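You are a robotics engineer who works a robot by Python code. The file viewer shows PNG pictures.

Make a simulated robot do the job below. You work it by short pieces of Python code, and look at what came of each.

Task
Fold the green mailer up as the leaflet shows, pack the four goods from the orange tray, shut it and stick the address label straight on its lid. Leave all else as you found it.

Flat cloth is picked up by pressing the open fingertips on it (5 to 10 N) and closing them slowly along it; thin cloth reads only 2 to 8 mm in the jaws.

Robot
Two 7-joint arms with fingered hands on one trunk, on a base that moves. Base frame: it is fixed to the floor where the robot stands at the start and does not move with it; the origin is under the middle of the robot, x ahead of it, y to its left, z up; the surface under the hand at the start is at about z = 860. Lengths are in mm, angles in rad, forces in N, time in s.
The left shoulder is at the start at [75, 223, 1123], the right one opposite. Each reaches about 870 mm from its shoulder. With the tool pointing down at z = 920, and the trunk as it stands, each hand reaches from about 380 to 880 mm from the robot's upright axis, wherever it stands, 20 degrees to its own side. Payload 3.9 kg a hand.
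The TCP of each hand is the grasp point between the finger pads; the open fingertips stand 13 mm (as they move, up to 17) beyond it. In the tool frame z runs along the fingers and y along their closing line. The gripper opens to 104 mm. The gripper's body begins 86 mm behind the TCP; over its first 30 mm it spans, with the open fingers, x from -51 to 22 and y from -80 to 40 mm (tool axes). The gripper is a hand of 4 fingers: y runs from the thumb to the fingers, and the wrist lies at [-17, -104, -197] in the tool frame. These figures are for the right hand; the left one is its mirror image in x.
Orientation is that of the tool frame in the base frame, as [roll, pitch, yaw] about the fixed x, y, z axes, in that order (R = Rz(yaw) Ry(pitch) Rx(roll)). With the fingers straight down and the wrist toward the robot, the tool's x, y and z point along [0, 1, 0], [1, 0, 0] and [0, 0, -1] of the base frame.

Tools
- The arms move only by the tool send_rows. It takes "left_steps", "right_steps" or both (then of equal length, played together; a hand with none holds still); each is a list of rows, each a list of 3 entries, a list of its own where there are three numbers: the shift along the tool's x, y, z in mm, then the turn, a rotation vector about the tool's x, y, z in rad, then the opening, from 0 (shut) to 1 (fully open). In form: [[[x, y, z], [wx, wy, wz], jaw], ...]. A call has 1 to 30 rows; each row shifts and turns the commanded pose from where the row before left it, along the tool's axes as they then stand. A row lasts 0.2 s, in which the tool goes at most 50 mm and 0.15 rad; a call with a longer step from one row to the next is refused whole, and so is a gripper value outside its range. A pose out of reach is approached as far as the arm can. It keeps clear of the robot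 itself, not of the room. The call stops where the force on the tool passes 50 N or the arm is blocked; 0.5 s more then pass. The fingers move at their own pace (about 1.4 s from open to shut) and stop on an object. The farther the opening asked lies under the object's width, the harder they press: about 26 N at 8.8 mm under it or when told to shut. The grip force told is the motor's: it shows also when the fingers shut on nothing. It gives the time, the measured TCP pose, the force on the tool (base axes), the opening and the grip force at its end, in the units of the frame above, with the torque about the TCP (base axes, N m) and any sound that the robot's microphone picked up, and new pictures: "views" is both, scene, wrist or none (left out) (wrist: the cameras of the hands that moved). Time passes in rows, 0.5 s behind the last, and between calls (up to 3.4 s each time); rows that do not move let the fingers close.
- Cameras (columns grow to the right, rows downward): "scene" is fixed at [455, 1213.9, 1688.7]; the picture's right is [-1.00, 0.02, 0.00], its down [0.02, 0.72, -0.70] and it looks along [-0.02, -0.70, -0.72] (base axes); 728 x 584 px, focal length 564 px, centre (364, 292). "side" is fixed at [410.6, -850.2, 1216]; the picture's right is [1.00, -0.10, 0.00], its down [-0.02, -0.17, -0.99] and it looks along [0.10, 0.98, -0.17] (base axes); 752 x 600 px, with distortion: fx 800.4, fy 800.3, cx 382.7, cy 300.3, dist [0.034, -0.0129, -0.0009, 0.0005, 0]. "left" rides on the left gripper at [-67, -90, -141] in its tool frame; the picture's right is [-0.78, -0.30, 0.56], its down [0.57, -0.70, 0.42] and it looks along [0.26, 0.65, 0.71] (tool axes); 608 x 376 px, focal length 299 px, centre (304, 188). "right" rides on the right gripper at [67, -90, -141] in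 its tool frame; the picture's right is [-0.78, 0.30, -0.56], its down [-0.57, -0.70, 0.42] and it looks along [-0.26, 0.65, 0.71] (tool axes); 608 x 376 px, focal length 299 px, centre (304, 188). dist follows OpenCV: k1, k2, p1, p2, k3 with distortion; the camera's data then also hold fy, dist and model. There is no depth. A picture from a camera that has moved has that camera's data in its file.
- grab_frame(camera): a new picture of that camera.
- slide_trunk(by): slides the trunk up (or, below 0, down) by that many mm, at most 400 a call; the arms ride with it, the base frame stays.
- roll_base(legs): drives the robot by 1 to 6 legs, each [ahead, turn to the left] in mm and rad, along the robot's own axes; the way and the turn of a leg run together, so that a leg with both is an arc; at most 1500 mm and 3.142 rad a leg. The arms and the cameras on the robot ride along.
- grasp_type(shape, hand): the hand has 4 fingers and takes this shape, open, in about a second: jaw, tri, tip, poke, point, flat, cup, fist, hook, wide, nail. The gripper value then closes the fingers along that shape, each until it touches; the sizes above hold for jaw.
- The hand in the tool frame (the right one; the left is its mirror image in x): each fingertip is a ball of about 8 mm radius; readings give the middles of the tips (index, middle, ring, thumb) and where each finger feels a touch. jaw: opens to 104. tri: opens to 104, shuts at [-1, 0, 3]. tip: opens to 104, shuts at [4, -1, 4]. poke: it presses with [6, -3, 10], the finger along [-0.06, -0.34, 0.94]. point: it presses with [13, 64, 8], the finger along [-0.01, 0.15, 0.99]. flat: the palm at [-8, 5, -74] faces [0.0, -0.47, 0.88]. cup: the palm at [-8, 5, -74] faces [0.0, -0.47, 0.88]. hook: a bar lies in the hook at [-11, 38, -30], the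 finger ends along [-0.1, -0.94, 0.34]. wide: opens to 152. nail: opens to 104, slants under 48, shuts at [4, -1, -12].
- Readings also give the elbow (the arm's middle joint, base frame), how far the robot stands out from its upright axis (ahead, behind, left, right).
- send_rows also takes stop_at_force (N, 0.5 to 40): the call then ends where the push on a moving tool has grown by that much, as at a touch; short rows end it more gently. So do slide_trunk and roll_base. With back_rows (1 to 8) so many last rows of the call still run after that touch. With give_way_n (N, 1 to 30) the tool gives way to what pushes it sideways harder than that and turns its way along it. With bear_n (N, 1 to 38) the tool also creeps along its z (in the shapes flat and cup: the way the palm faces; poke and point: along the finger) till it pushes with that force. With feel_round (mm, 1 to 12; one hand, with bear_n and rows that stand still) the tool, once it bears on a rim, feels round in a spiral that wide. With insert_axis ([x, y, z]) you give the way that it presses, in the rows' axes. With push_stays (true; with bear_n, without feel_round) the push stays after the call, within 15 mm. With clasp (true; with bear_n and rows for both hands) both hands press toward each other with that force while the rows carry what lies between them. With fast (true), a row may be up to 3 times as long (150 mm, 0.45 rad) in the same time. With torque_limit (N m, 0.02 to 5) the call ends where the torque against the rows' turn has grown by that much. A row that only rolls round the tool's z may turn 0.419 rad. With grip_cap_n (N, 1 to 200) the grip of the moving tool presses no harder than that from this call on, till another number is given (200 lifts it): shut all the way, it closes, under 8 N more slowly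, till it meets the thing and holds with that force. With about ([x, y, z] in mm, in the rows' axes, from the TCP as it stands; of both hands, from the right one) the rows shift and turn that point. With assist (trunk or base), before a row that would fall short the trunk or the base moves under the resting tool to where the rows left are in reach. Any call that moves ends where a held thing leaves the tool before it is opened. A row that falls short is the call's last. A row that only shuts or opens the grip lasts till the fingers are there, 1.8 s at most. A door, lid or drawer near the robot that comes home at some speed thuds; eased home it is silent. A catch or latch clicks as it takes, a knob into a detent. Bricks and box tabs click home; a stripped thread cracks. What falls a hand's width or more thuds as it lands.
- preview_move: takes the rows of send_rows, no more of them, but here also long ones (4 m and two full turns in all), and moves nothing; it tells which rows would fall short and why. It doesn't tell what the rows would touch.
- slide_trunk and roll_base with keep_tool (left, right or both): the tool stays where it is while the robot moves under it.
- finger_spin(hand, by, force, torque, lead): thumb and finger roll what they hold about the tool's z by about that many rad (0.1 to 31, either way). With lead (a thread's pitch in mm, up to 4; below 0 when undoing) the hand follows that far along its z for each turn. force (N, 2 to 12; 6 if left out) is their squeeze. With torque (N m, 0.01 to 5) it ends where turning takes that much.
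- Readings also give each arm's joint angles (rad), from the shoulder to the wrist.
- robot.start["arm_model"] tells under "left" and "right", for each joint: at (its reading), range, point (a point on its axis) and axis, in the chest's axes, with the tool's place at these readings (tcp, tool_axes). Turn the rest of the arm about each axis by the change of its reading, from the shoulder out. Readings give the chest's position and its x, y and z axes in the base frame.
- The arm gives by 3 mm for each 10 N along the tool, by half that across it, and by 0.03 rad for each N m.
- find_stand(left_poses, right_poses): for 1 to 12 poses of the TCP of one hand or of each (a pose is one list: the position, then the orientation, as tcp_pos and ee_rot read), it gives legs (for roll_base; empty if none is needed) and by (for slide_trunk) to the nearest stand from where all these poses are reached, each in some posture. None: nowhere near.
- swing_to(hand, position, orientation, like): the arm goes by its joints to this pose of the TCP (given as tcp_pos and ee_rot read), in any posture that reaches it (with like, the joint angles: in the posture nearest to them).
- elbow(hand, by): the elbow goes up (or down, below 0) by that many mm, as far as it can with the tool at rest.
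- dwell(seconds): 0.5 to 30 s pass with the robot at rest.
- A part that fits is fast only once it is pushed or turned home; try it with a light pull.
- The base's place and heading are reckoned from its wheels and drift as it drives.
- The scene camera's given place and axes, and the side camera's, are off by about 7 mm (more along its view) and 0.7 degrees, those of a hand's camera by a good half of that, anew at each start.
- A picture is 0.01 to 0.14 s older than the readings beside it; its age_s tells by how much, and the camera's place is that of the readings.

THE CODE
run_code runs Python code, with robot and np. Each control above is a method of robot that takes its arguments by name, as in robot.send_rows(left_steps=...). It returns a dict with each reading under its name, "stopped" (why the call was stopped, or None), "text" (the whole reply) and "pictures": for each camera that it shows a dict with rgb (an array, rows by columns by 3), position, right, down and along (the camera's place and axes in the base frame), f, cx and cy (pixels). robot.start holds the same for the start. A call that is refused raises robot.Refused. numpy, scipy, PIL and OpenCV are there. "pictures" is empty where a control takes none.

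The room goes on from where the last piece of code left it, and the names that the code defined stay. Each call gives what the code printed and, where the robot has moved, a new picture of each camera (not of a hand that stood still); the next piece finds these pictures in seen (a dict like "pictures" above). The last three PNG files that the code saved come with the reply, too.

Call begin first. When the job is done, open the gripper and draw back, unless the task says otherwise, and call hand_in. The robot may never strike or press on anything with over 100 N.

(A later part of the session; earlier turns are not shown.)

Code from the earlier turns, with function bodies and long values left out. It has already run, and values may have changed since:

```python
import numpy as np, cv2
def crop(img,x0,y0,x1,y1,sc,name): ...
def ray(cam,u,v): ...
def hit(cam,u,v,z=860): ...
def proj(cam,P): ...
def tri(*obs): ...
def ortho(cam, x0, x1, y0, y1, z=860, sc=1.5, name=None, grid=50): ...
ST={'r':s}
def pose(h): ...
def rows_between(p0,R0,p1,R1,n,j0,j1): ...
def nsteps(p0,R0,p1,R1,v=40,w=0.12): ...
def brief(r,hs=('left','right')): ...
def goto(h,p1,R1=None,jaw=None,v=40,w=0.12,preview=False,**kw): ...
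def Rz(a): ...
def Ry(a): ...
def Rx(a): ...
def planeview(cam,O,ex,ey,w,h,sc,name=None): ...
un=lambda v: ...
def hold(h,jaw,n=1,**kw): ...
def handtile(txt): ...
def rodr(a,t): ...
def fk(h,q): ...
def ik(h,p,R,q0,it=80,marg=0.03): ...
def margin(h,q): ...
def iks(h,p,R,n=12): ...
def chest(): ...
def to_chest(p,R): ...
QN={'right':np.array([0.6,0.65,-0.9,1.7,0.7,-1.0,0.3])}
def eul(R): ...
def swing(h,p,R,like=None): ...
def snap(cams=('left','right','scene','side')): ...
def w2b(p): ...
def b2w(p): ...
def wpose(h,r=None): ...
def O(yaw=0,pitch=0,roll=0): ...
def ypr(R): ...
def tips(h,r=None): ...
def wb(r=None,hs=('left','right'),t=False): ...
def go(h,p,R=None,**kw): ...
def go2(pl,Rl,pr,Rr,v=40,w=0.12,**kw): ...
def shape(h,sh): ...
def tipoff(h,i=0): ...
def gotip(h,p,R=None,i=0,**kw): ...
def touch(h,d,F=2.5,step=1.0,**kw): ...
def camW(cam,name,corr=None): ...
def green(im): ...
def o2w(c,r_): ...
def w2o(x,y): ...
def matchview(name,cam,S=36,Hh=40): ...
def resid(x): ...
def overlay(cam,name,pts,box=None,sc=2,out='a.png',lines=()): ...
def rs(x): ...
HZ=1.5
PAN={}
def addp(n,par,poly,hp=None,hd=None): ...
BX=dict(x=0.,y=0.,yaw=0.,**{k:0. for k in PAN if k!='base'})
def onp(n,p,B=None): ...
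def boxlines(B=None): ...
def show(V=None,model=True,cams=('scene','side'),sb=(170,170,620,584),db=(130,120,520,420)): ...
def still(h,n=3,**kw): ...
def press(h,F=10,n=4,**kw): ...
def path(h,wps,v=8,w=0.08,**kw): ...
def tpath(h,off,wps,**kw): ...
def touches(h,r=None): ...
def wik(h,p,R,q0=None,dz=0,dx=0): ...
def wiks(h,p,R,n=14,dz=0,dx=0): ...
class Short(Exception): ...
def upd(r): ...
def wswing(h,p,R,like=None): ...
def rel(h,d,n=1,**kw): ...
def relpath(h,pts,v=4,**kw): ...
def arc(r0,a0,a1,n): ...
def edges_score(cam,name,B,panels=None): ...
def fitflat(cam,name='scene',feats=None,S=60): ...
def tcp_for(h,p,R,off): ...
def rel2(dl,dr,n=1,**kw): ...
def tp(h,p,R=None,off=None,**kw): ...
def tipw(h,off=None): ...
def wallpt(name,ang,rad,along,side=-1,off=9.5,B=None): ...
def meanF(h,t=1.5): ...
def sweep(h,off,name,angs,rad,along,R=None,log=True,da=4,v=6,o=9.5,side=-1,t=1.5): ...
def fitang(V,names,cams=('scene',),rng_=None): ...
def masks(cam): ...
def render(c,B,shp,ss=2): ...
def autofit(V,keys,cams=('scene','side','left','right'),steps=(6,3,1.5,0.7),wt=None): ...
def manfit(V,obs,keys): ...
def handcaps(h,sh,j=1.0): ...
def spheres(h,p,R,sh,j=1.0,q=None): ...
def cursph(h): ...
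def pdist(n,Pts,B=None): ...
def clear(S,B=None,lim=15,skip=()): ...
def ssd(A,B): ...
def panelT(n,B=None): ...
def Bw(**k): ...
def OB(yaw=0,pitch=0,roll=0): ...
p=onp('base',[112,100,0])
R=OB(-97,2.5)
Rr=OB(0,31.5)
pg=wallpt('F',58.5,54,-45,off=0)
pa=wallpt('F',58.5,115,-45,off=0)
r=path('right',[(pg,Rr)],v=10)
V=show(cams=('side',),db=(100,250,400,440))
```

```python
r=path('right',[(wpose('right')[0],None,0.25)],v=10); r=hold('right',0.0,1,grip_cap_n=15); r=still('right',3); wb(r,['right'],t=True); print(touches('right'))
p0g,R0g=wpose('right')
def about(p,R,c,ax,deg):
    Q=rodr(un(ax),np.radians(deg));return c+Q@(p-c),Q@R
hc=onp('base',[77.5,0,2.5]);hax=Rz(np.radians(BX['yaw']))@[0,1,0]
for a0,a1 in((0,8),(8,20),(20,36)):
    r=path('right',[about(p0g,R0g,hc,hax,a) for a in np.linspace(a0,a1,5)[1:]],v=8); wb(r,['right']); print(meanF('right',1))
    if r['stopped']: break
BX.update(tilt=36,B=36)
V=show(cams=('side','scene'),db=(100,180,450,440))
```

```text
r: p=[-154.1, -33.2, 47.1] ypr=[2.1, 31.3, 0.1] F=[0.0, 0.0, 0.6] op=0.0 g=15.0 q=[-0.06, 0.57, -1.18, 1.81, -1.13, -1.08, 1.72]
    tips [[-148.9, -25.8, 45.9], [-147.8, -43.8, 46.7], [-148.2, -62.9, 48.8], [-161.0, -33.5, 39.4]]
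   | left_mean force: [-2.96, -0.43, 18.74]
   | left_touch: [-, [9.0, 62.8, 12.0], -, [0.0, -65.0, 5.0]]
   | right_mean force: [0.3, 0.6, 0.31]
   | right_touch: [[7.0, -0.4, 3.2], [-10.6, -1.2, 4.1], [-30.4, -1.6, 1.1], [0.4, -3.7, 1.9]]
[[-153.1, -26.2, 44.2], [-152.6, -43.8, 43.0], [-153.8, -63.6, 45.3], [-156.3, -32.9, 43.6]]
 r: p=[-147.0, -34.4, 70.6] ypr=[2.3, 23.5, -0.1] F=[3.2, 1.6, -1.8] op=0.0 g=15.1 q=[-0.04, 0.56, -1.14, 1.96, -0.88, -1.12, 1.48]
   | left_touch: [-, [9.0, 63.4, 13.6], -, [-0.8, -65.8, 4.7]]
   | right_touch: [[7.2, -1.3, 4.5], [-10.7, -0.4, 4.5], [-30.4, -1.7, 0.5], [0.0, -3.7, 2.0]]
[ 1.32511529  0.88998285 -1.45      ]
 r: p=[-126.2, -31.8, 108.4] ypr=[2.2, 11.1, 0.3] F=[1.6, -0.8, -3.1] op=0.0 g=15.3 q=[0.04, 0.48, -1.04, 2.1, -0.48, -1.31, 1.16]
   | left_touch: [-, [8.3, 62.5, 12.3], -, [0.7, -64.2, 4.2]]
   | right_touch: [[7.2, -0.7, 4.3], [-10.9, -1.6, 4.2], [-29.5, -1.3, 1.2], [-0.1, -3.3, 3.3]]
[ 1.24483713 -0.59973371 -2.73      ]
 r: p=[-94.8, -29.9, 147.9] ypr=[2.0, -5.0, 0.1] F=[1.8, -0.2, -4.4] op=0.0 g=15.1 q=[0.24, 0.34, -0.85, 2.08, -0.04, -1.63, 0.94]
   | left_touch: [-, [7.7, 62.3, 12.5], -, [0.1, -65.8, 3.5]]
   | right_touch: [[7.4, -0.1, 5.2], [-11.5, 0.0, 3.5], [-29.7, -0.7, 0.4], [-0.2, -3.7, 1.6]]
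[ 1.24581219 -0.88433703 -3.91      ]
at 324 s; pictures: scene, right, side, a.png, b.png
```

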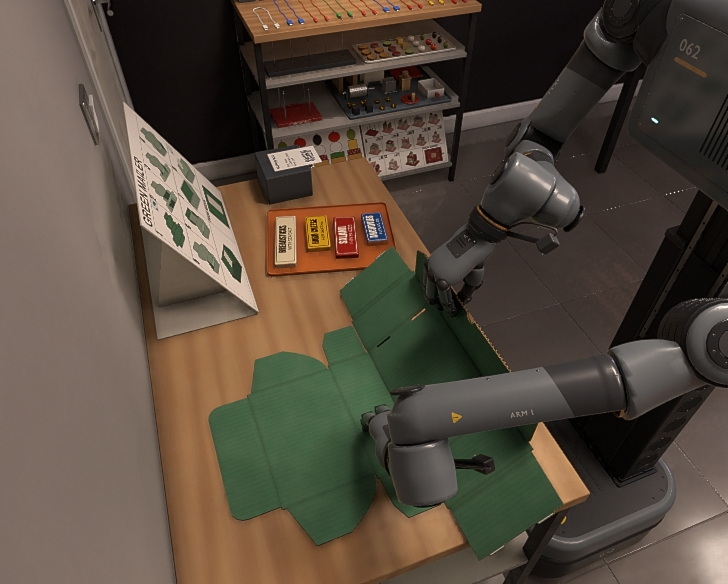

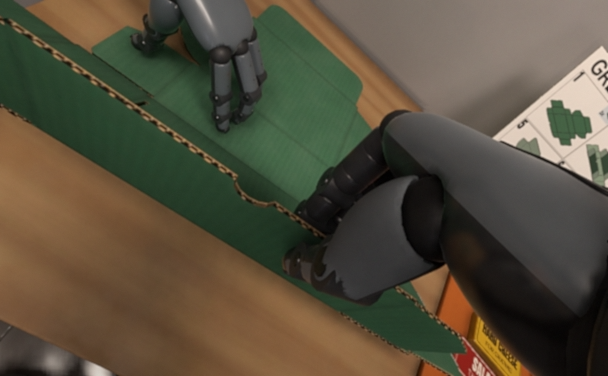

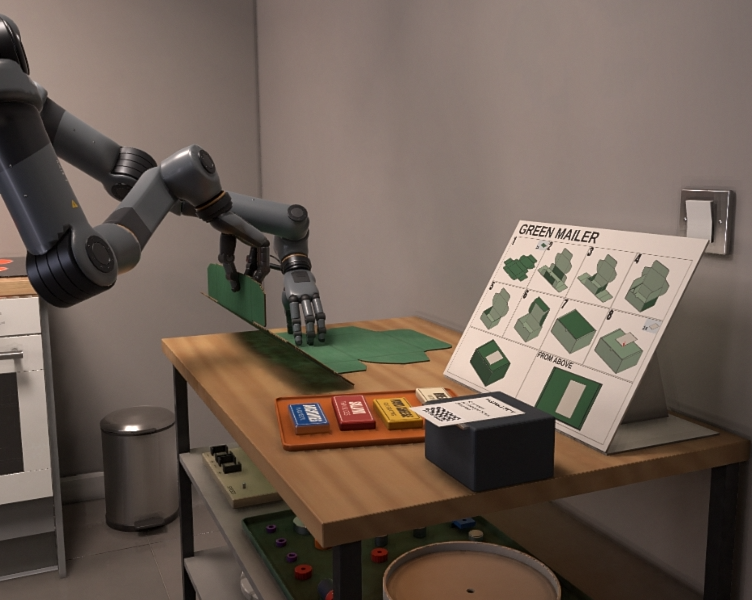

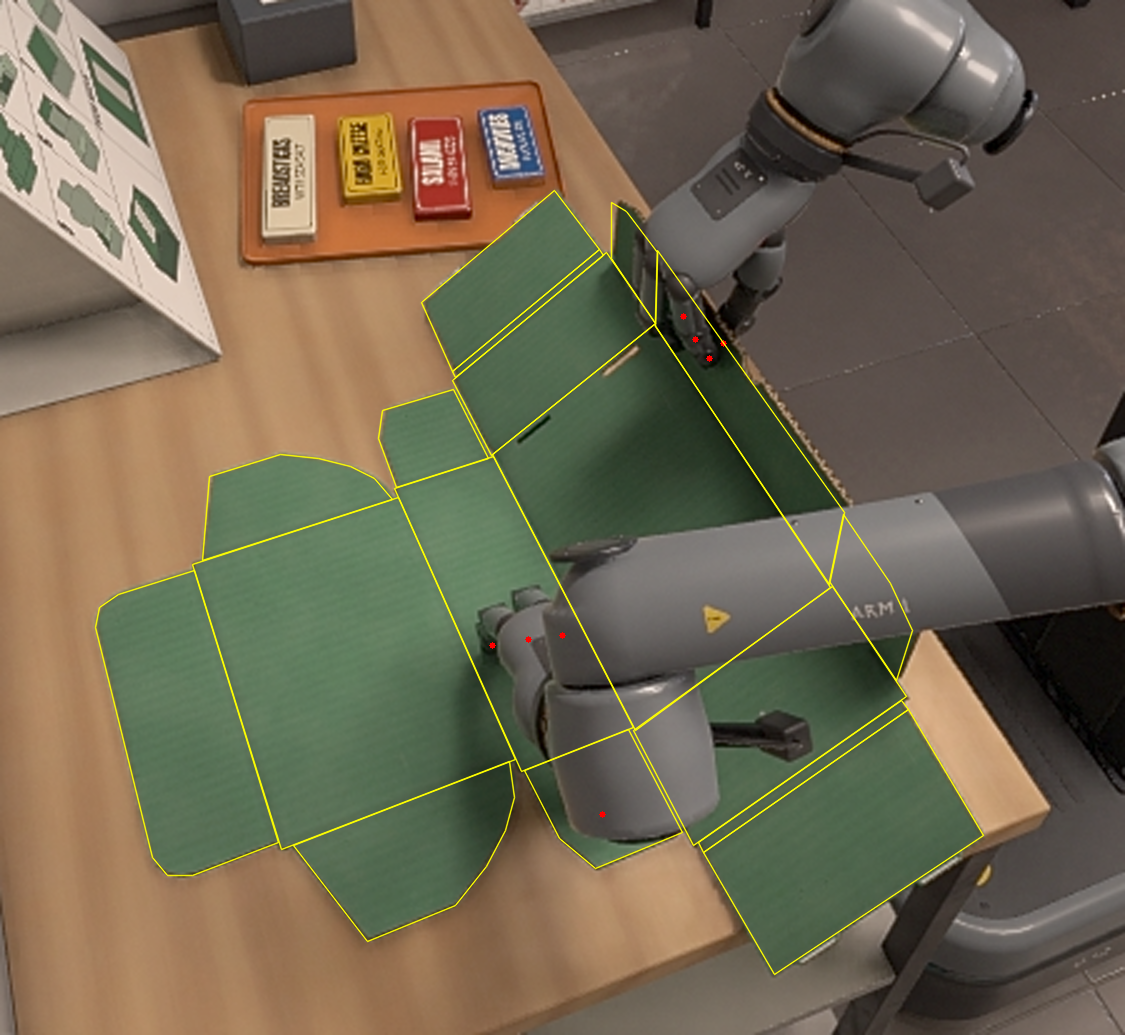

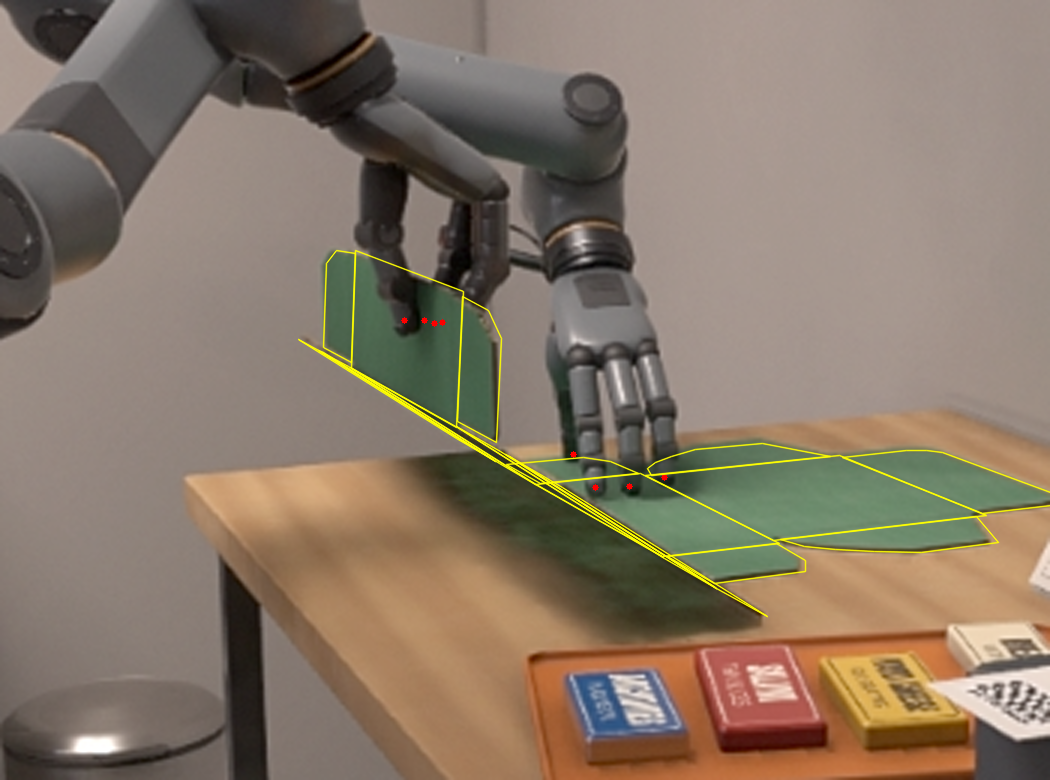

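```python
S=cursph('left');q=ST['r']['right_joint angles']
for t in (45,50,55,60,65,70):
    p,R=about(p0g,R0g,hc,hax,t);q,e=wik('right',p,R,q)
    print(t,clear(S,Bw(tilt=t,B=t),30,skip=('B','eBL','lid','dL','base','oL')),round(e,3),np.round(q,2))
r=path('right',[about(p0g,R0g,hc,hax,a) for a in np.linspace(36,55,6)[1:]],v=8); wb(r); print(meanF('right',1))
BX.update(tilt=55,B=55)
V=show(cams=('side','hands'),db=(100,180,450,440))
```

```text
45 {'table': -2} 0.001 [ 0.38  0.26 -0.73  1.97  0.16 -1.77  0.87]
50 {'table': -2} 0.0 [ 0.46  0.22 -0.67  1.87  0.25 -1.83  0.83]
55 {'eFL': (28, [-7, 242, 241, 48]), 'table': -2} 0.0 [ 0.54  0.19 -0.61  1.76  0.34 -1.88  0.8 ]
60 {'eFL': (18, [-7, 242, 241, 48]), 'table': -2} 0.0 [ 0.63  0.16 -0.56  1.64  0.42 -1.92  0.78]
65 {'eFL': (9, [16, 240, 231, 48]), 'sL': (23, [1, 226, 147, 20]), 'iL': (23, [1, 226, 147, 20]), 'table': -2} 0.0 [ 0.72  0.13 -0.52  1.48  0.49 -1.94  0.75]
70 {'eFL': (1, [16, 240, 231, 48]), 'sL': (11, [1, 226, 147, 20]), 'iL': (11, [1, 226, 147, 20]), 'table': -2} 0.0 [ 0.83  0.11 -0.49  1.3   0.56 -1.94  0.71]
 l: p=[60.5, 119.4, 11.1] ypr=[-95.3, 3.4, 0.6] F=[-0.9, 0.8, 20.7] op=99.2 g=0.1 q=[0.88, 0.35, -0.69, 0.69, 1.57, -1.24, -1.57]
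 r: p=[-37.5, -31.5, 177.7] ypr=[2.2, -23.6, 0.3] F=[-1.0, 2.8, -1.6] op=0.0 g=15.4 q=[0.56, 0.24, -0.64, 1.78, 0.4, -1.86, 0.85]
   | left_touch: [-, [8.2, 62.8, 11.8], -, [-0.1, -64.8, 4.4]]
   | right_touch: [[7.3, -0.4, 3.1], [-10.7, -1.1, 4.1], [-29.5, -1.7, 0.9], [0.4, -4.6, 3.1]]
[-0.74721789  3.03640666 -1.74      ]
at 328 s; pictures: scene, right, side, b.png, c.png
```

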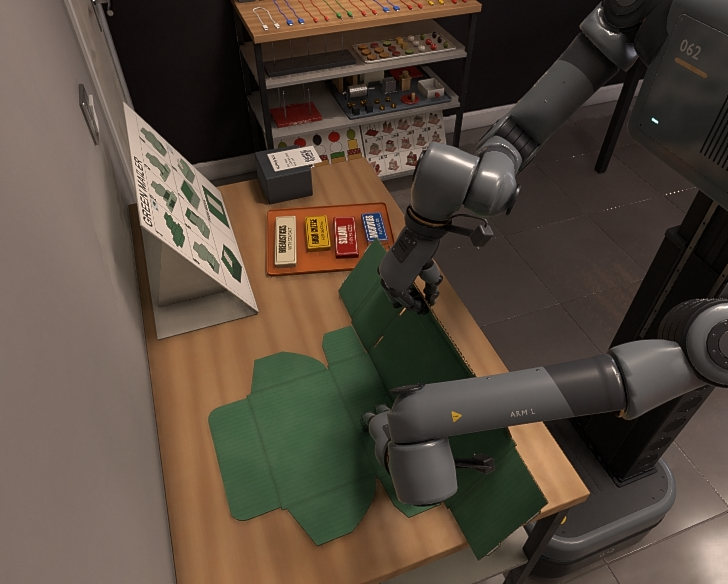

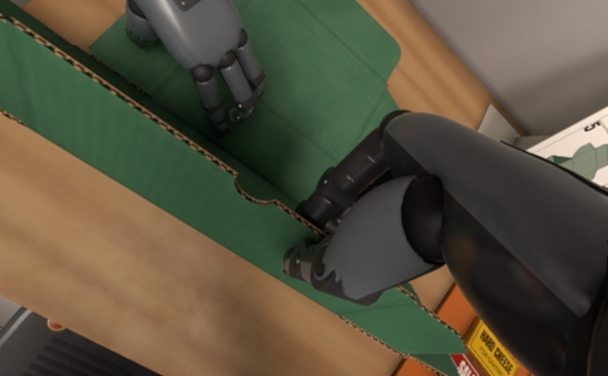

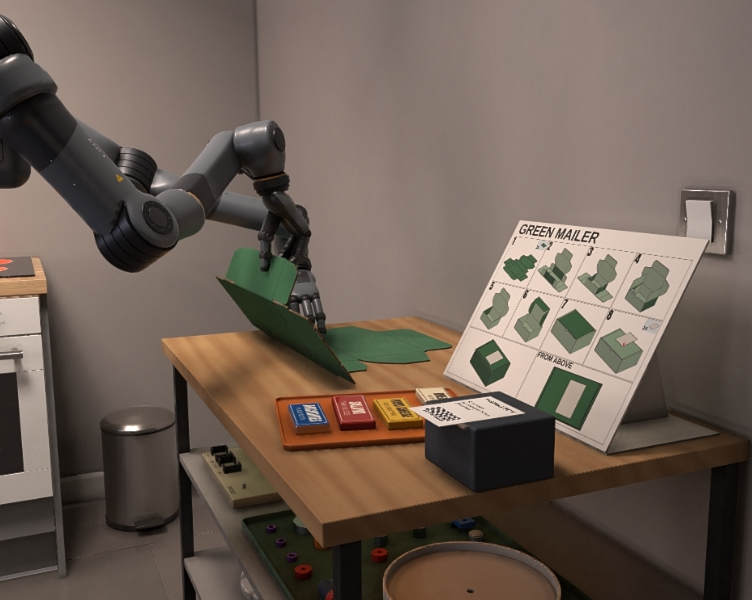

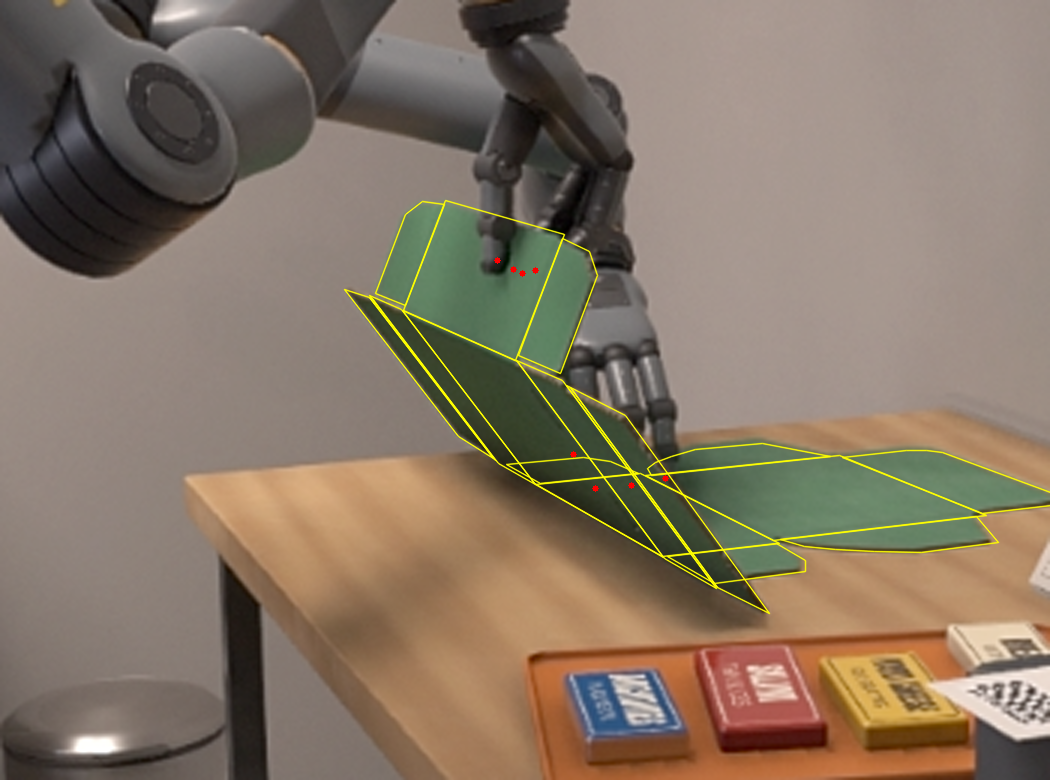

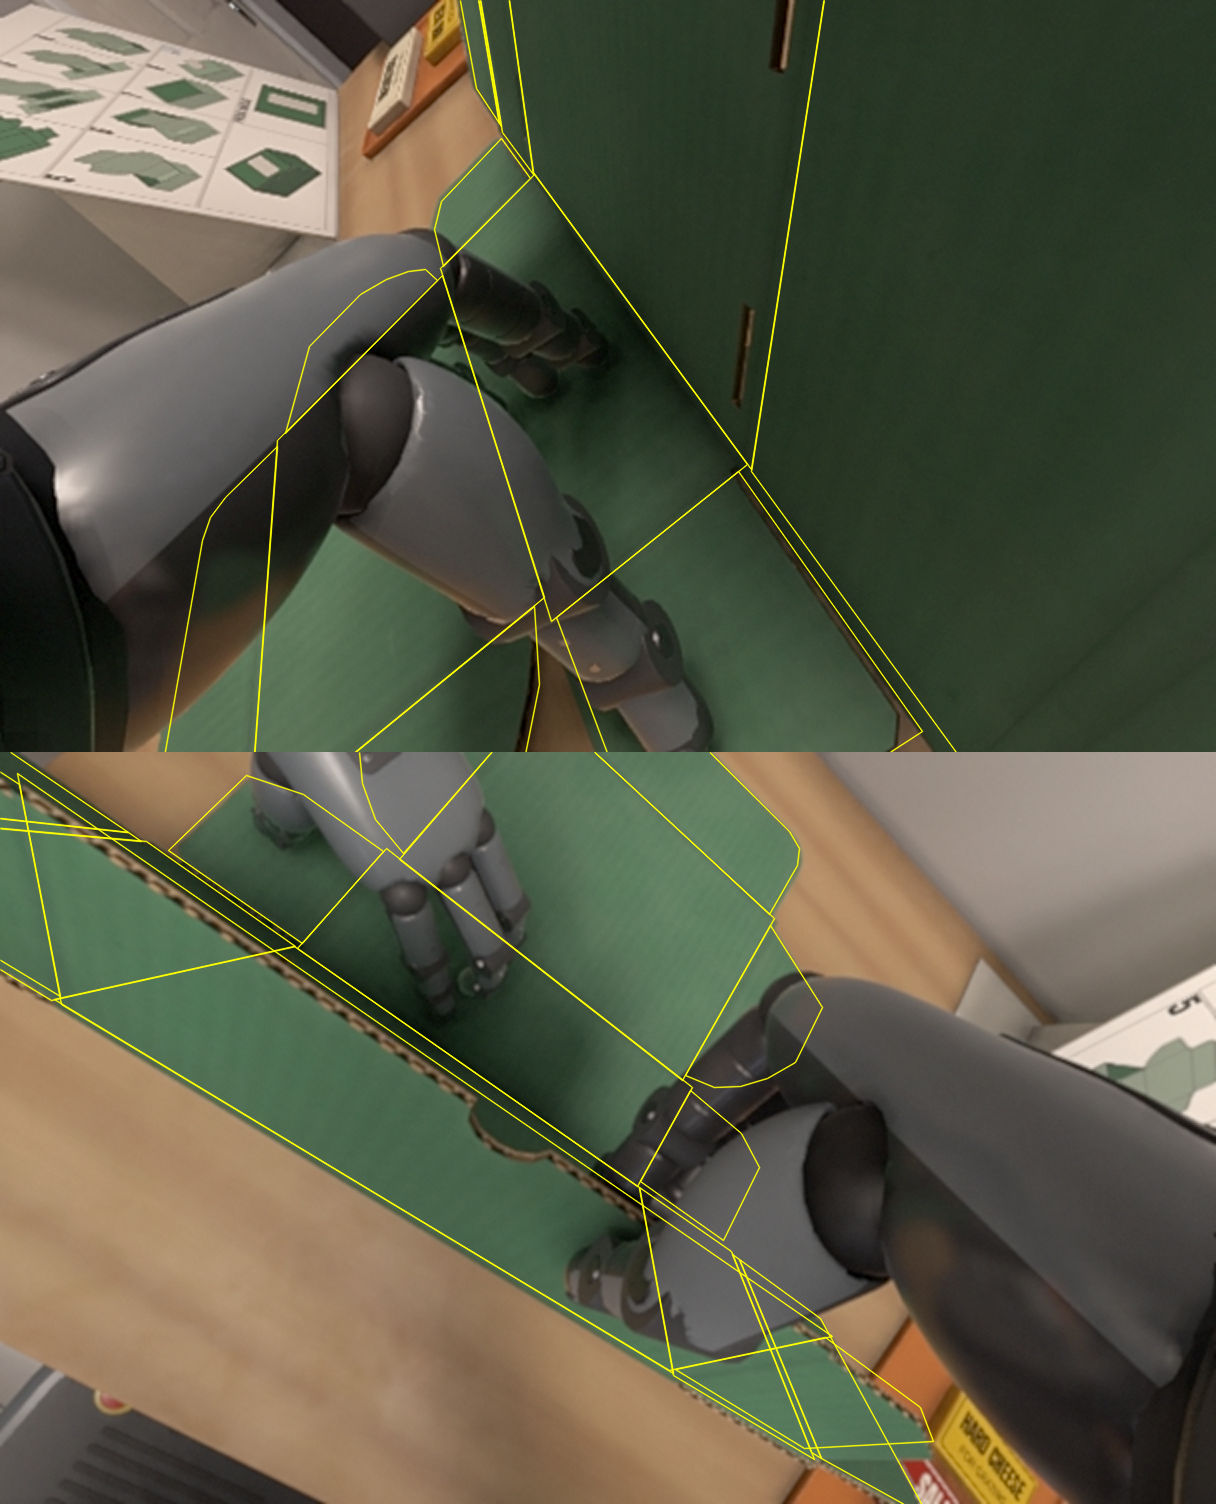

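```python
r=path('right',[about(p0g,R0g,hc,hax,a) for a in (58.5,62)],v=8); print(meanF('right',2))
r=path('right',[about(p0g,R0g,hc,hax,a) for a in np.linspace(62,35,7)[1:]],v=8); print(meanF('right',1))
rel('left',[0,0,25],3)
r=path('left',[([60,160,130],O(-90)),([30,300,230],O(-70))],v=30); wb(r)
r=path('right',[about(p0g,R0g,hc,hax,a) for a in np.linspace(35,0,9)[1:]],v=8); wb(r,['right'])
BX.update(tilt=0,B=30)
V=snap(); autofit(V,['x','y','yaw','B','lid'],cams=('scene','side','left'))
V=show(V,cams=('side','scene'),db=(100,180,520,440))
```

```text
[-0.34922058 -2.36975631 -2.36      ]
[ 0.80892207 -0.74036821 -0.6       ]
 l: p=[30.8, 301.2, 231.9] ypr=[-70.0, 0.3, 0.2] F=[0.9, -0.1, 0.1] op=103.0 g=0.1 q=[0.56, 1.04, -0.35, 1.6, 1.65, -1.37, -0.85]
 r: p=[-93.0, -28.9, 144.5] ypr=[1.8, -4.1, -0.6] F=[-0.7, 0.7, -0.6] op=0.0 g=14.3 q=[0.31, 0.44, -0.93, 2.1, 0.01, -1.61, 1.06]
   | right_touch: [[7.5, -0.7, 4.4], [-11.1, -0.8, 4.2], [-30.2, -0.7, 0.8], [-0.1, -2.4, 2.7]]
 r: p=[-156.0, -32.5, 47.3] ypr=[1.9, 31.6, 0.6] F=[-1.9, -0.4, 5.0] op=0.0 g=15.5 q=[0.01, 0.6, -1.26, 1.82, -1.1, -1.14, 1.78]
   | right_touch: [[7.6, -0.2, 4.6], [-11.0, -1.0, 4.1], [-30.0, -1.2, 0.1], [-0.2, -3.2, 3.2]]
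{'x': -50.2, 'y': 12.4, 'yaw': -0.7, 'B': 30.7, 'lid': 0.0}
at 343 s; pictures: scene, right, left, side, a.png, b.png
```

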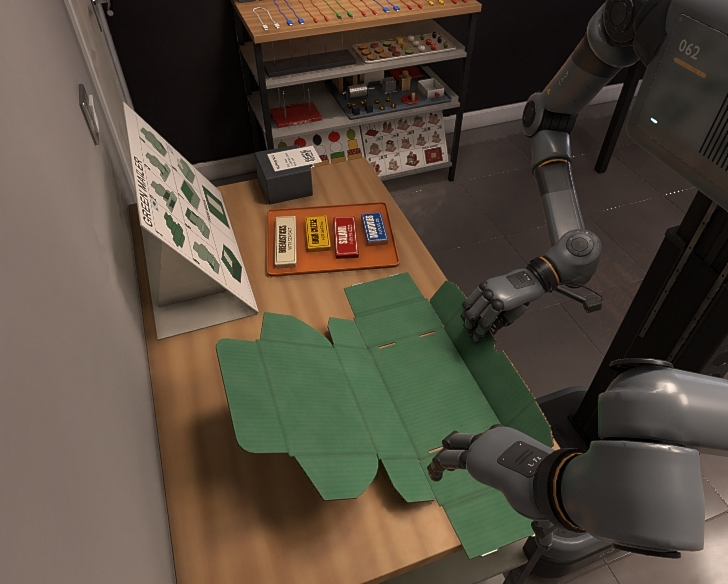

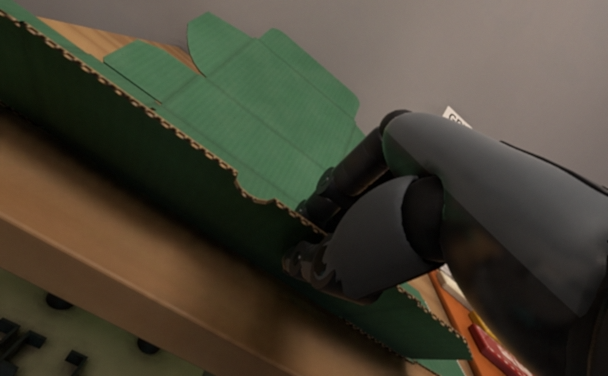

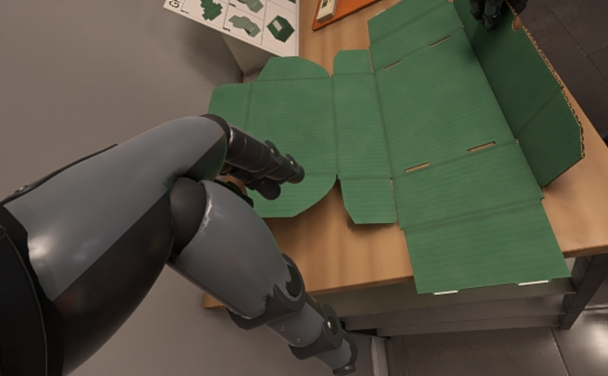

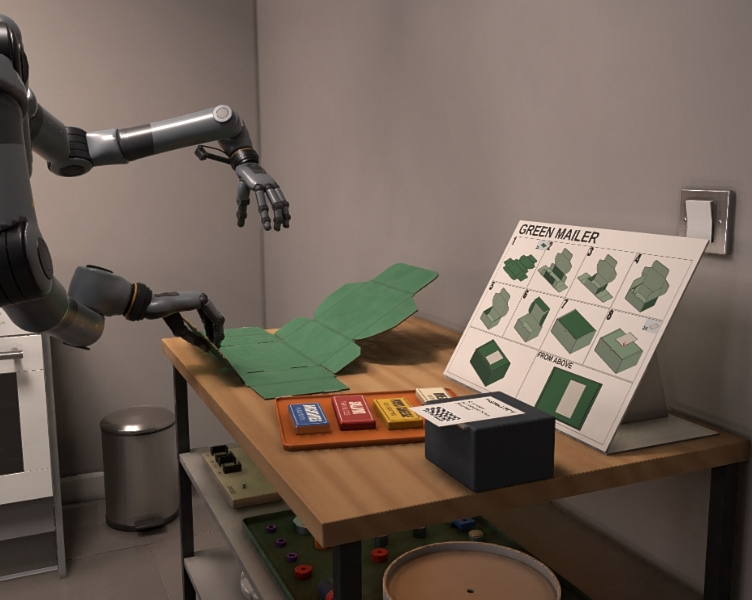

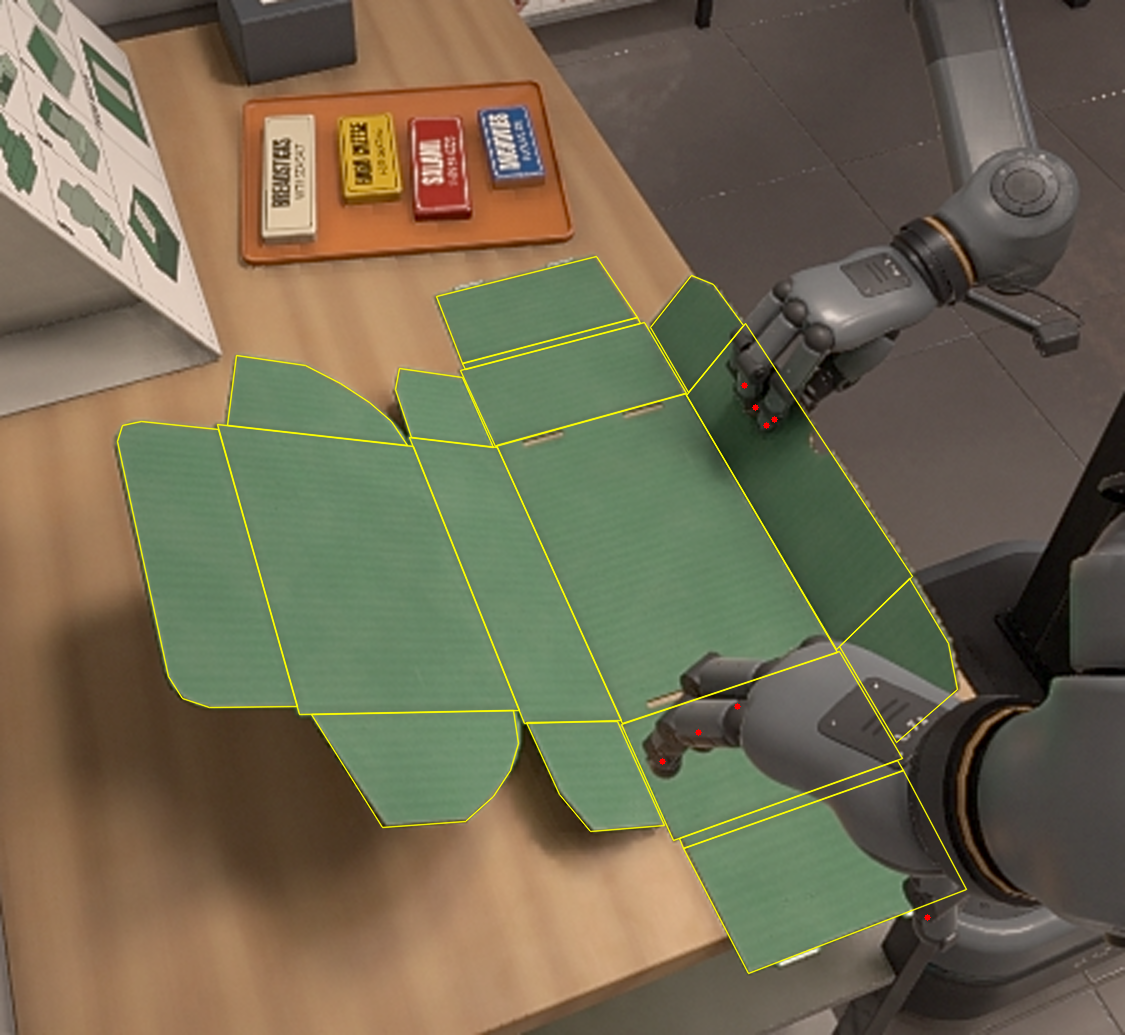

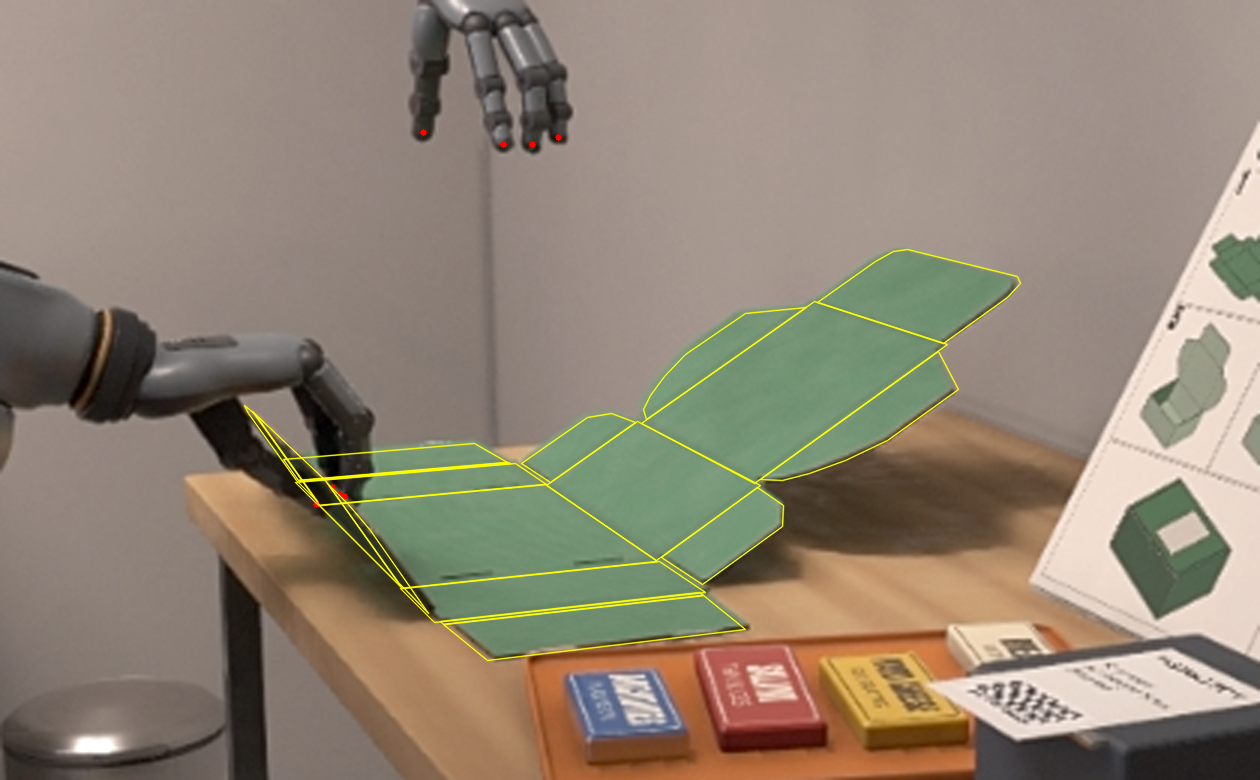

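```python
NI={'right':np.array([10,29,-12.5]),'left':np.array([-10,29,-12.5])}
JI={'right':np.array([12,59.5,3.5]),'left':np.array([-12,59.5,3.5])}
def lidB(th,bend=0): return Bw(B=th,lid=bend)
for xb,roll in ((-30,-32),(-20,-35),(-38,-30)):
    R=OB(90,4,roll);p=onp('base',[xb,10,11])-R@JI['right']
    q,e=wik('right',p,R,[0.7,0.7,-0.8,1.6,1.5,-1.0,-0.8],dz=-60);S=spheres('right',p,R,'jaw',1,None)
    print(xb,roll,np.round(q,2),round(e,3),[clear(S,lidB(t,9),12,skip=('base',)) for t in (120,132)])
R=OB(90,4,-32);p=onp('base',[-30,10,11])-R@JI['right'];SR=spheres('right',p,R,'jaw',1,None)
q=QN['left']
for t in (31,50,70,90,110,130):
    B=lidB(t,9 if t>40 else 0);f=(t-31)/99
    R=OB(-10-10*f,0-25*f);pt=onp('lid',[281,128,HZ-9.5],B);p=pt-R@NI['left']
    q,e=wik('left',p,R,q,dz=-60);S=spheres('left',p,R,'nail',0.45)
    print(t,np.round(pt),np.round(q,2),round(e,3),clear(S,B,10),round(ssd(S,SR)))
```

```text
-30 -32 [ 0.25  0.8  -0.96  2.05  0.51 -0.61 -0.58] 0.0 [{'lid': (10, [-158, -143, 175, 58]), 'tuck': (10, [-158, -143, 175, 58]), 'dR': (2, [-158, -143, 175, 58]), 'oR': (4, [-73, -97, 11, 8]), 'table': 3}, {'lid': (-31, [-136, -100, 144, 36]), 'tuck': (-19, [-136, -100, 144, 36]), 'dR': (-34, [-136, -100, 144, 36]), 'oR': (4, [-73, -97, 11, 8]), 'table': 3}]
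-20 -35 [ 0.23  0.78 -0.95  2.02  0.46 -0.58 -0.59] 0.0 [{'lid': (10, [-157, -142, 171, 58]), 'tuck': (11, [-157, -142, 171, 58]), 'dR': (1, [-157, -142, 171, 58]), 'oR': (4, [-63, -97, 12, 8]), 'table': 3}, {'B': (7, [-42, 25, 53, 10]), 'lid': (-31, [-133, -99, 141, 36]), 'tuck': (-16, [-133, -99, 141, 36]), 'dR': (-34, [-133, -99, 141, 36]), 'oR': (4, [-63, -97, 12, 8]), 'table': 3}]
-38 -30 [ 0.26  0.82 -0.96  2.07  0.55 -0.63 -0.57] 0.0 [{'lid': (11, [-159, -143, 178, 58]), 'tuck': (11, [-159, -143, 178, 58]), 'dR': (4, [-159, -143, 178, 58]), 'oR': (4, [-81, -97, 11, 8]), 'table': 2}, {'lid': (-31, [-139, -100, 146, 36]), 'tuck': (-22, [-139, -100, 146, 36]), 'dR': (-34, [-139, -100, 146, 36]), 'oR': (4, [-81, -97, 11, 8]), 'table': 2}]
31 [208. 137.  98.] [ 0.84  0.52 -0.77  1.19  0.64 -0.98  0.5 ] 0.0 {'lid': (7, [229, 133, 121, 10]), 'dL': (-7, [207, 159, 113, 10])} 196
50 [152. 138. 164.] [ 0.79  0.66 -0.69  1.54  0.72 -1.27  0.54] 0.0 {'dL': (-3, [148, 160, 181, 10])} 207
70 [ 89. 139. 196.] [ 0.74  0.75 -0.62  1.8   0.82 -1.47  0.58] 0.0 {'tuck': (10, [98, 140, 266, 17]), 'dL': (0, [89, 139, 196, 8])} 199
90 [ 19. 140. 205.] [ 0.65  0.83 -0.57  2.03  0.9  -1.62  0.63] 0.0 {'dL': (0, [19, 140, 205, 8])} 177
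110 [-50. 140. 189.] [ 0.52  0.89 -0.54  2.22  0.94 -1.71  0.68] 0.0 {'dL': (0, [-50, 140, 189, 8])} 147
130 [-110.  141.  151.] [ 0.39  0.93 -0.58  2.35  0.93 -1.72  0.71] 0.0 {'dL': (0, [-110, 141, 151, 8])} 122
at 343 s; pictures: none, as the robot has not moved
```

```python
from scipy.optimize import brentq
def jawtips(h,j):
    sg=1 if h=='right' else -1
    return np.array([sg*(7+5*j),8+51.5*j,3.5]),np.array([0,-8-52*j,3-2*j])
def levelpitch(h,j,yaw,roll):
    a,b=jawtips(h,j);return brentq(lambda t:(O(yaw,t,roll)@(a-b))[2],-40,40)
res=[]
for j in (1.0,0.55):
  for yaw in (90,75,60,45):
    for roll in (-20,-30,-40,-50):
      for xb in (-35,-25,-15,-5):
        R=OB(yaw,levelpitch('right',j,yaw,roll),roll);p=onp('base',[xb,20,11])-R@jawtips('right',j)[0]
        S=spheres('right',p,R,'jaw',j);B=lidB(132,9)
        d1=min((pdist(n,S[:,:3],B)-S[:,3]).min() for n in('B','lid','tuck','dR','eBR'))
        d2=min((pdist(n,S[:,:3],B)-S[:,3]).min() for n in('F','eFR'))
        res.append((min(d1,d2),j,yaw,roll,xb,round(d1),round(d2)))
res.sort(reverse=True)
for a in res[:14]: print(a)
```

```text
(np.float64(1.6702430670241064), 1.0, 90, -50, -25, 6, 2)
(np.float64(1.2759100649732957), 1.0, 90, -50, -15, 1, 8)
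(np.float64(-0.9014074917115167), 0.55, 75, -50, -5, -1, 0)
(np.float64(-1.7763275405813292), 1.0, 75, -50, -5, -2, 0)
(np.float64(-2.4169656675349884), 1.0, 45, -40, -35, 12, -2)
(np.float64(-2.5127611417970783), 0.55, 90, -50, -25, -3, 0)
(np.float64(-3.451059023620786), 0.55, 60, -40, -25, -3, -2)
(np.float64(-4.090766243572485), 0.55, 75, -50, -15, 5, -4)
(np.float64(-4.207974822106802), 0.55, 60, -50, -5, -1, -4)
(np.float64(-4.510204872406954), 1.0, 75, -50, -15, 5, -5)
(np.float64(-4.689891377046106), 0.55, 45, -50, -5, -2, -5)
(np.float64(-4.912546490741768), 1.0, 90, -50, -35, 10, -5)
(np.float64(-6.538646256305412), 1.0, 60, -40, -15, -7, -1)
(np.float64(-6.7080308011433925), 0.55, 90, -50, -35, 3, -7)
at 343 s; pictures: none, as the robot has not moved
```

```python
hold('right',0.5,4,grip_cap_n=200)
p,R=wpose('right'); r=path('right',[(p-R[:,2]*55,R),(p-R[:,2]*55+[20,-20,50],R)],v=15)
r=upd(robot.slide_trunk(by=-50)); 
def scanhook(t,bend,xi=284,yi=126):
    B=lidB(t,bend);out=[]
    for yaw in (-30,-15,0):
        for pit in (0,-10,-20,-30):
            R=OB(yaw,pit);pt=onp('lid',[xi,yi,HZ-9.5],B);S=spheres('left',pt-R@NI['left'],R,'nail',0.45)
            S=S[np.linalg.norm(S[:,:3]-pt,axis=1)>9]
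            out.append((yaw,pit,round(min((pdist(n,S[:,:3],B)-S[:,3]).min() for n in('lid','tuck','dL')))))
    print(t,out)
for t in (31,45,70,100,130): scanhook(t,0 if t<40 else 9)
R=OB(90,levelpitch('right',1,90,-15),-15)
p=onp('base',[-25,30,11])-R@JI['right']
hold('right',1.0,3)
r=path('right',[(p+[0,-20,140],OB(50,5,-5)),(p+[0,0,110],R),(p+[0,0,12],R)],v=30)
r=touch('right',[0,0,-16],F=3); r=press('right',18,6); wb(r,t=True)
```

```text
31 [(-30, 0, -3), (-30, -10, -2), (-30, -20, -2), (-30, -30, -4), (-15, 0, -5), (-15, -10, -3), (-15, -20, -1), (-15, -30, 1), (0, 0, -5), (0, -10, -6), (0, -20, -4), (0, -30, -3)]
45 [(-30, 0, 1), (-30, -10, 2), (-30, -20, -1), (-30, -30, -7), (-15, 0, -2), (-15, -10, 0), (-15, -20, 2), (-15, -30, 1), (0, 0, -4), (0, -10, -2), (0, -20, -1), (0, -30, 1)]
70 [(-30, 0, 5), (-30, -10, 5), (-30, -20, 4), (-30, -30, 5), (-15, 0, 2), (-15, -10, 4), (-15, -20, 6), (-15, -30, 8), (0, 0, 0), (0, -10, 1), (0, -20, 3), (0, -30, 4)]
100 [(-30, 0, 9), (-30, -10, 9), (-30, -20, 9), (-30, -30, 9), (-15, 0, 6), (-15, -10, 9), (-15, -20, 10), (-15, -30, 10), (0, 0, 4), (0, -10, 6), (0, -20, 7), (0, -30, 9)]
130 [(-30, 0, 9), (-30, -10, 8), (-30, -20, 7), (-30, -30, 6), (-15, 0, 10), (-15, -10, 9), (-15, -20, 8), (-15, -30, 6), (0, 0, 9), (0, -10, 9), (0, -20, 8), (0, -30, 7)]
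 l: p=[28.9, 300.4, 183.8] ypr=[-70.0, 0.2, 0.3] F=[-0.0, -0.7, -0.3] op=103.0 g=0.1 q=[0.57, 1.04, -0.35, 1.6, 1.65, -1.37, -0.85]
    tips [[36.9, 242.9, 180.8], [59.6, 248.1, 180.1], [82.4, 256.3, 183.8], [7.7, 357.4, 183.3]]
 r: p=[-63.3, -15.2, 11.6] ypr=[88.7, 2.1, -14.8] F=[-3.2, -2.5, 18.1] op=102.5 g=0.1 q=[0.8, 0.88, -1.37, 1.91, 0.95, -0.53, -0.35]
    tips [[-72.7, 44.4, 7.7], [-51.0, 44.3, 12.2], [-28.2, 43.4, 22.5], [-64.4, -76.0, 8.4]]
   | left_mean force: [-0.11, 0.06, 0.15]
   | right_mean force: [-2.47, -1.53, 13.74]
   | right_touch: [[13.7, 58.9, 7.6], -, -, [1.3, -64.1, 5.8]]
at 362 s; pictures: scene, right, left, side
```

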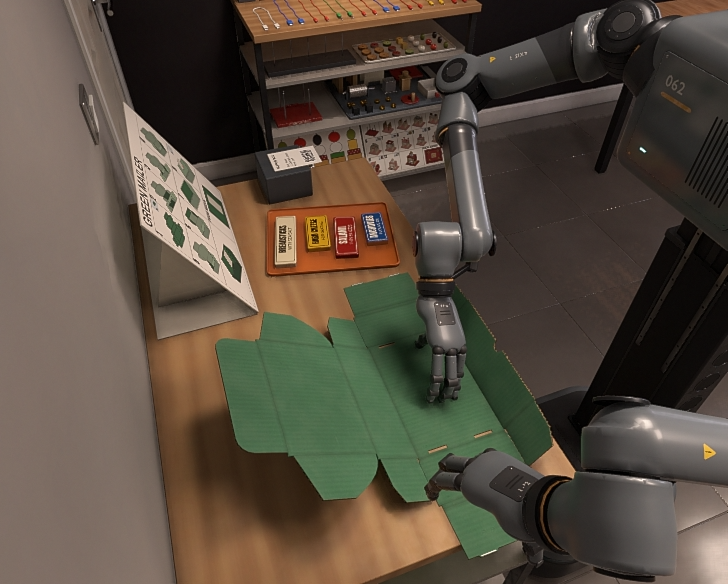

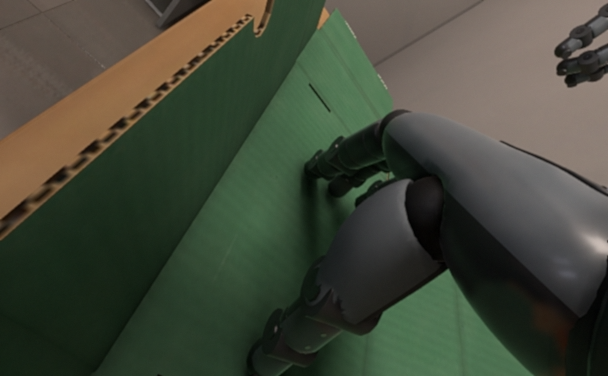

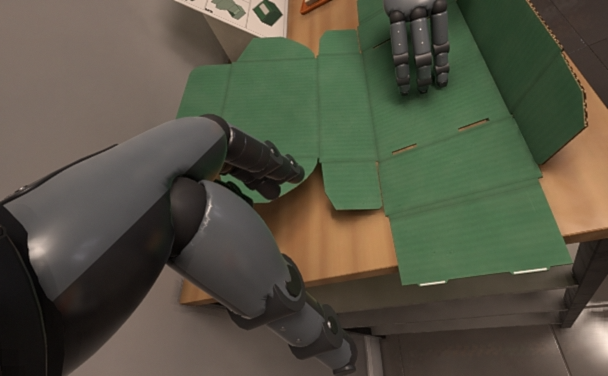

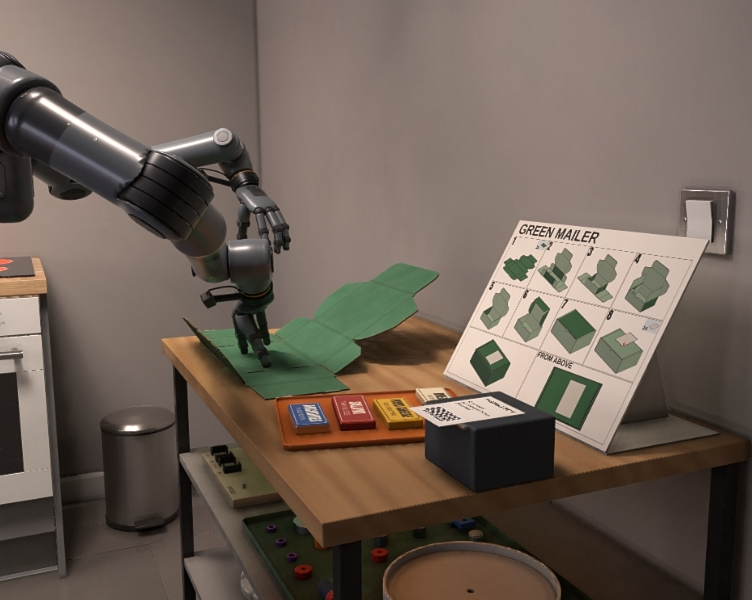

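```python
shape('left','nail');hold('left',0.45,4)
V=snap(); autofit(V,['x','y','yaw','B'],cams=('scene','side'),steps=(1.5,0.7))
R=OB(-25,-10);t0=BX['B']
L=lambda x,y,z,t,b=0: onp('lid',[x,y,HZ+z],lidB(t,b))
r=tpath('left',NI['left'],[(L(305,140,80,t0),R)],v=30)
r=tpath('left',NI['left'],[(L(312,135,20,t0),R),(L(312,135,-9.5,t0),R)],v=10); wb(r,['left'])
r=tpath('left',NI['left'],[(L(288,129,-9.5,t0),R)],v=5); wb(r,['left'],t=True)
r=tpath('left',NI['left'],[(L(285,128,-9.5,t0+4,1),R),(L(283,127,-9.5,t0+9,2),R),(L(281,127,-9.5,t0+15,4),R)],v=6); wb(r,['left']);print(touches('left'))
BX.update(B=t0+15,lid=4)
V=show(cams=('side','scene'),db=(100,120,520,440))
```

```text
{'x': -49.5, 'y': 12.4, 'yaw': -0.7, 'B': 30.7}
 l: p=[211.8, 166.9, 108.5] ypr=[-25.9, -9.9, -0.1] F=[0.1, -0.7, -0.3] op=46.5 g=0.1 q=[1.25, 0.29, -0.81, 0.41, 1.14, -0.99, -0.22]
   | right_touch: [[13.9, 61.0, 7.1], -, -, [2.9, -61.9, 6.7]]
 l: p=[192.2, 160.1, 92.7] ypr=[-25.9, -9.9, 0.1] F=[0.5, 0.5, -0.3] op=46.5 g=0.0 q=[1.04, 0.32, -0.57, 0.73, 0.83, -1.1, -0.11]
    tips [[216.3, 136.9, 98.8], [201.8, 167.2, 138.6], [207.6, 186.2, 147.7], [164.9, 171.8, 110.7]]
   | right_touch: [[13.5, 61.1, 7.8], -, -, [2.5, -63.4, 7.1]]
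 l: p=[150.1, 157.9, 139.5] ypr=[-25.4, -10.2, 0.1] F=[1.1, 0.8, 0.4] op=46.3 g=0.0 q=[0.86, 0.44, -0.51, 1.2, 0.75, -1.32, 0.06]
   | left_touch: [[-11.7, 23.9, -16.1], -, -, -]
   | right_touch: [[13.7, 61.6, 7.8], -, -, [3.3, -66.9, 7.5]]
[[168.9, 136.0, 151.1], None, None, None]
at 376 s; pictures: scene, right, left, side, a.png, b.png
```

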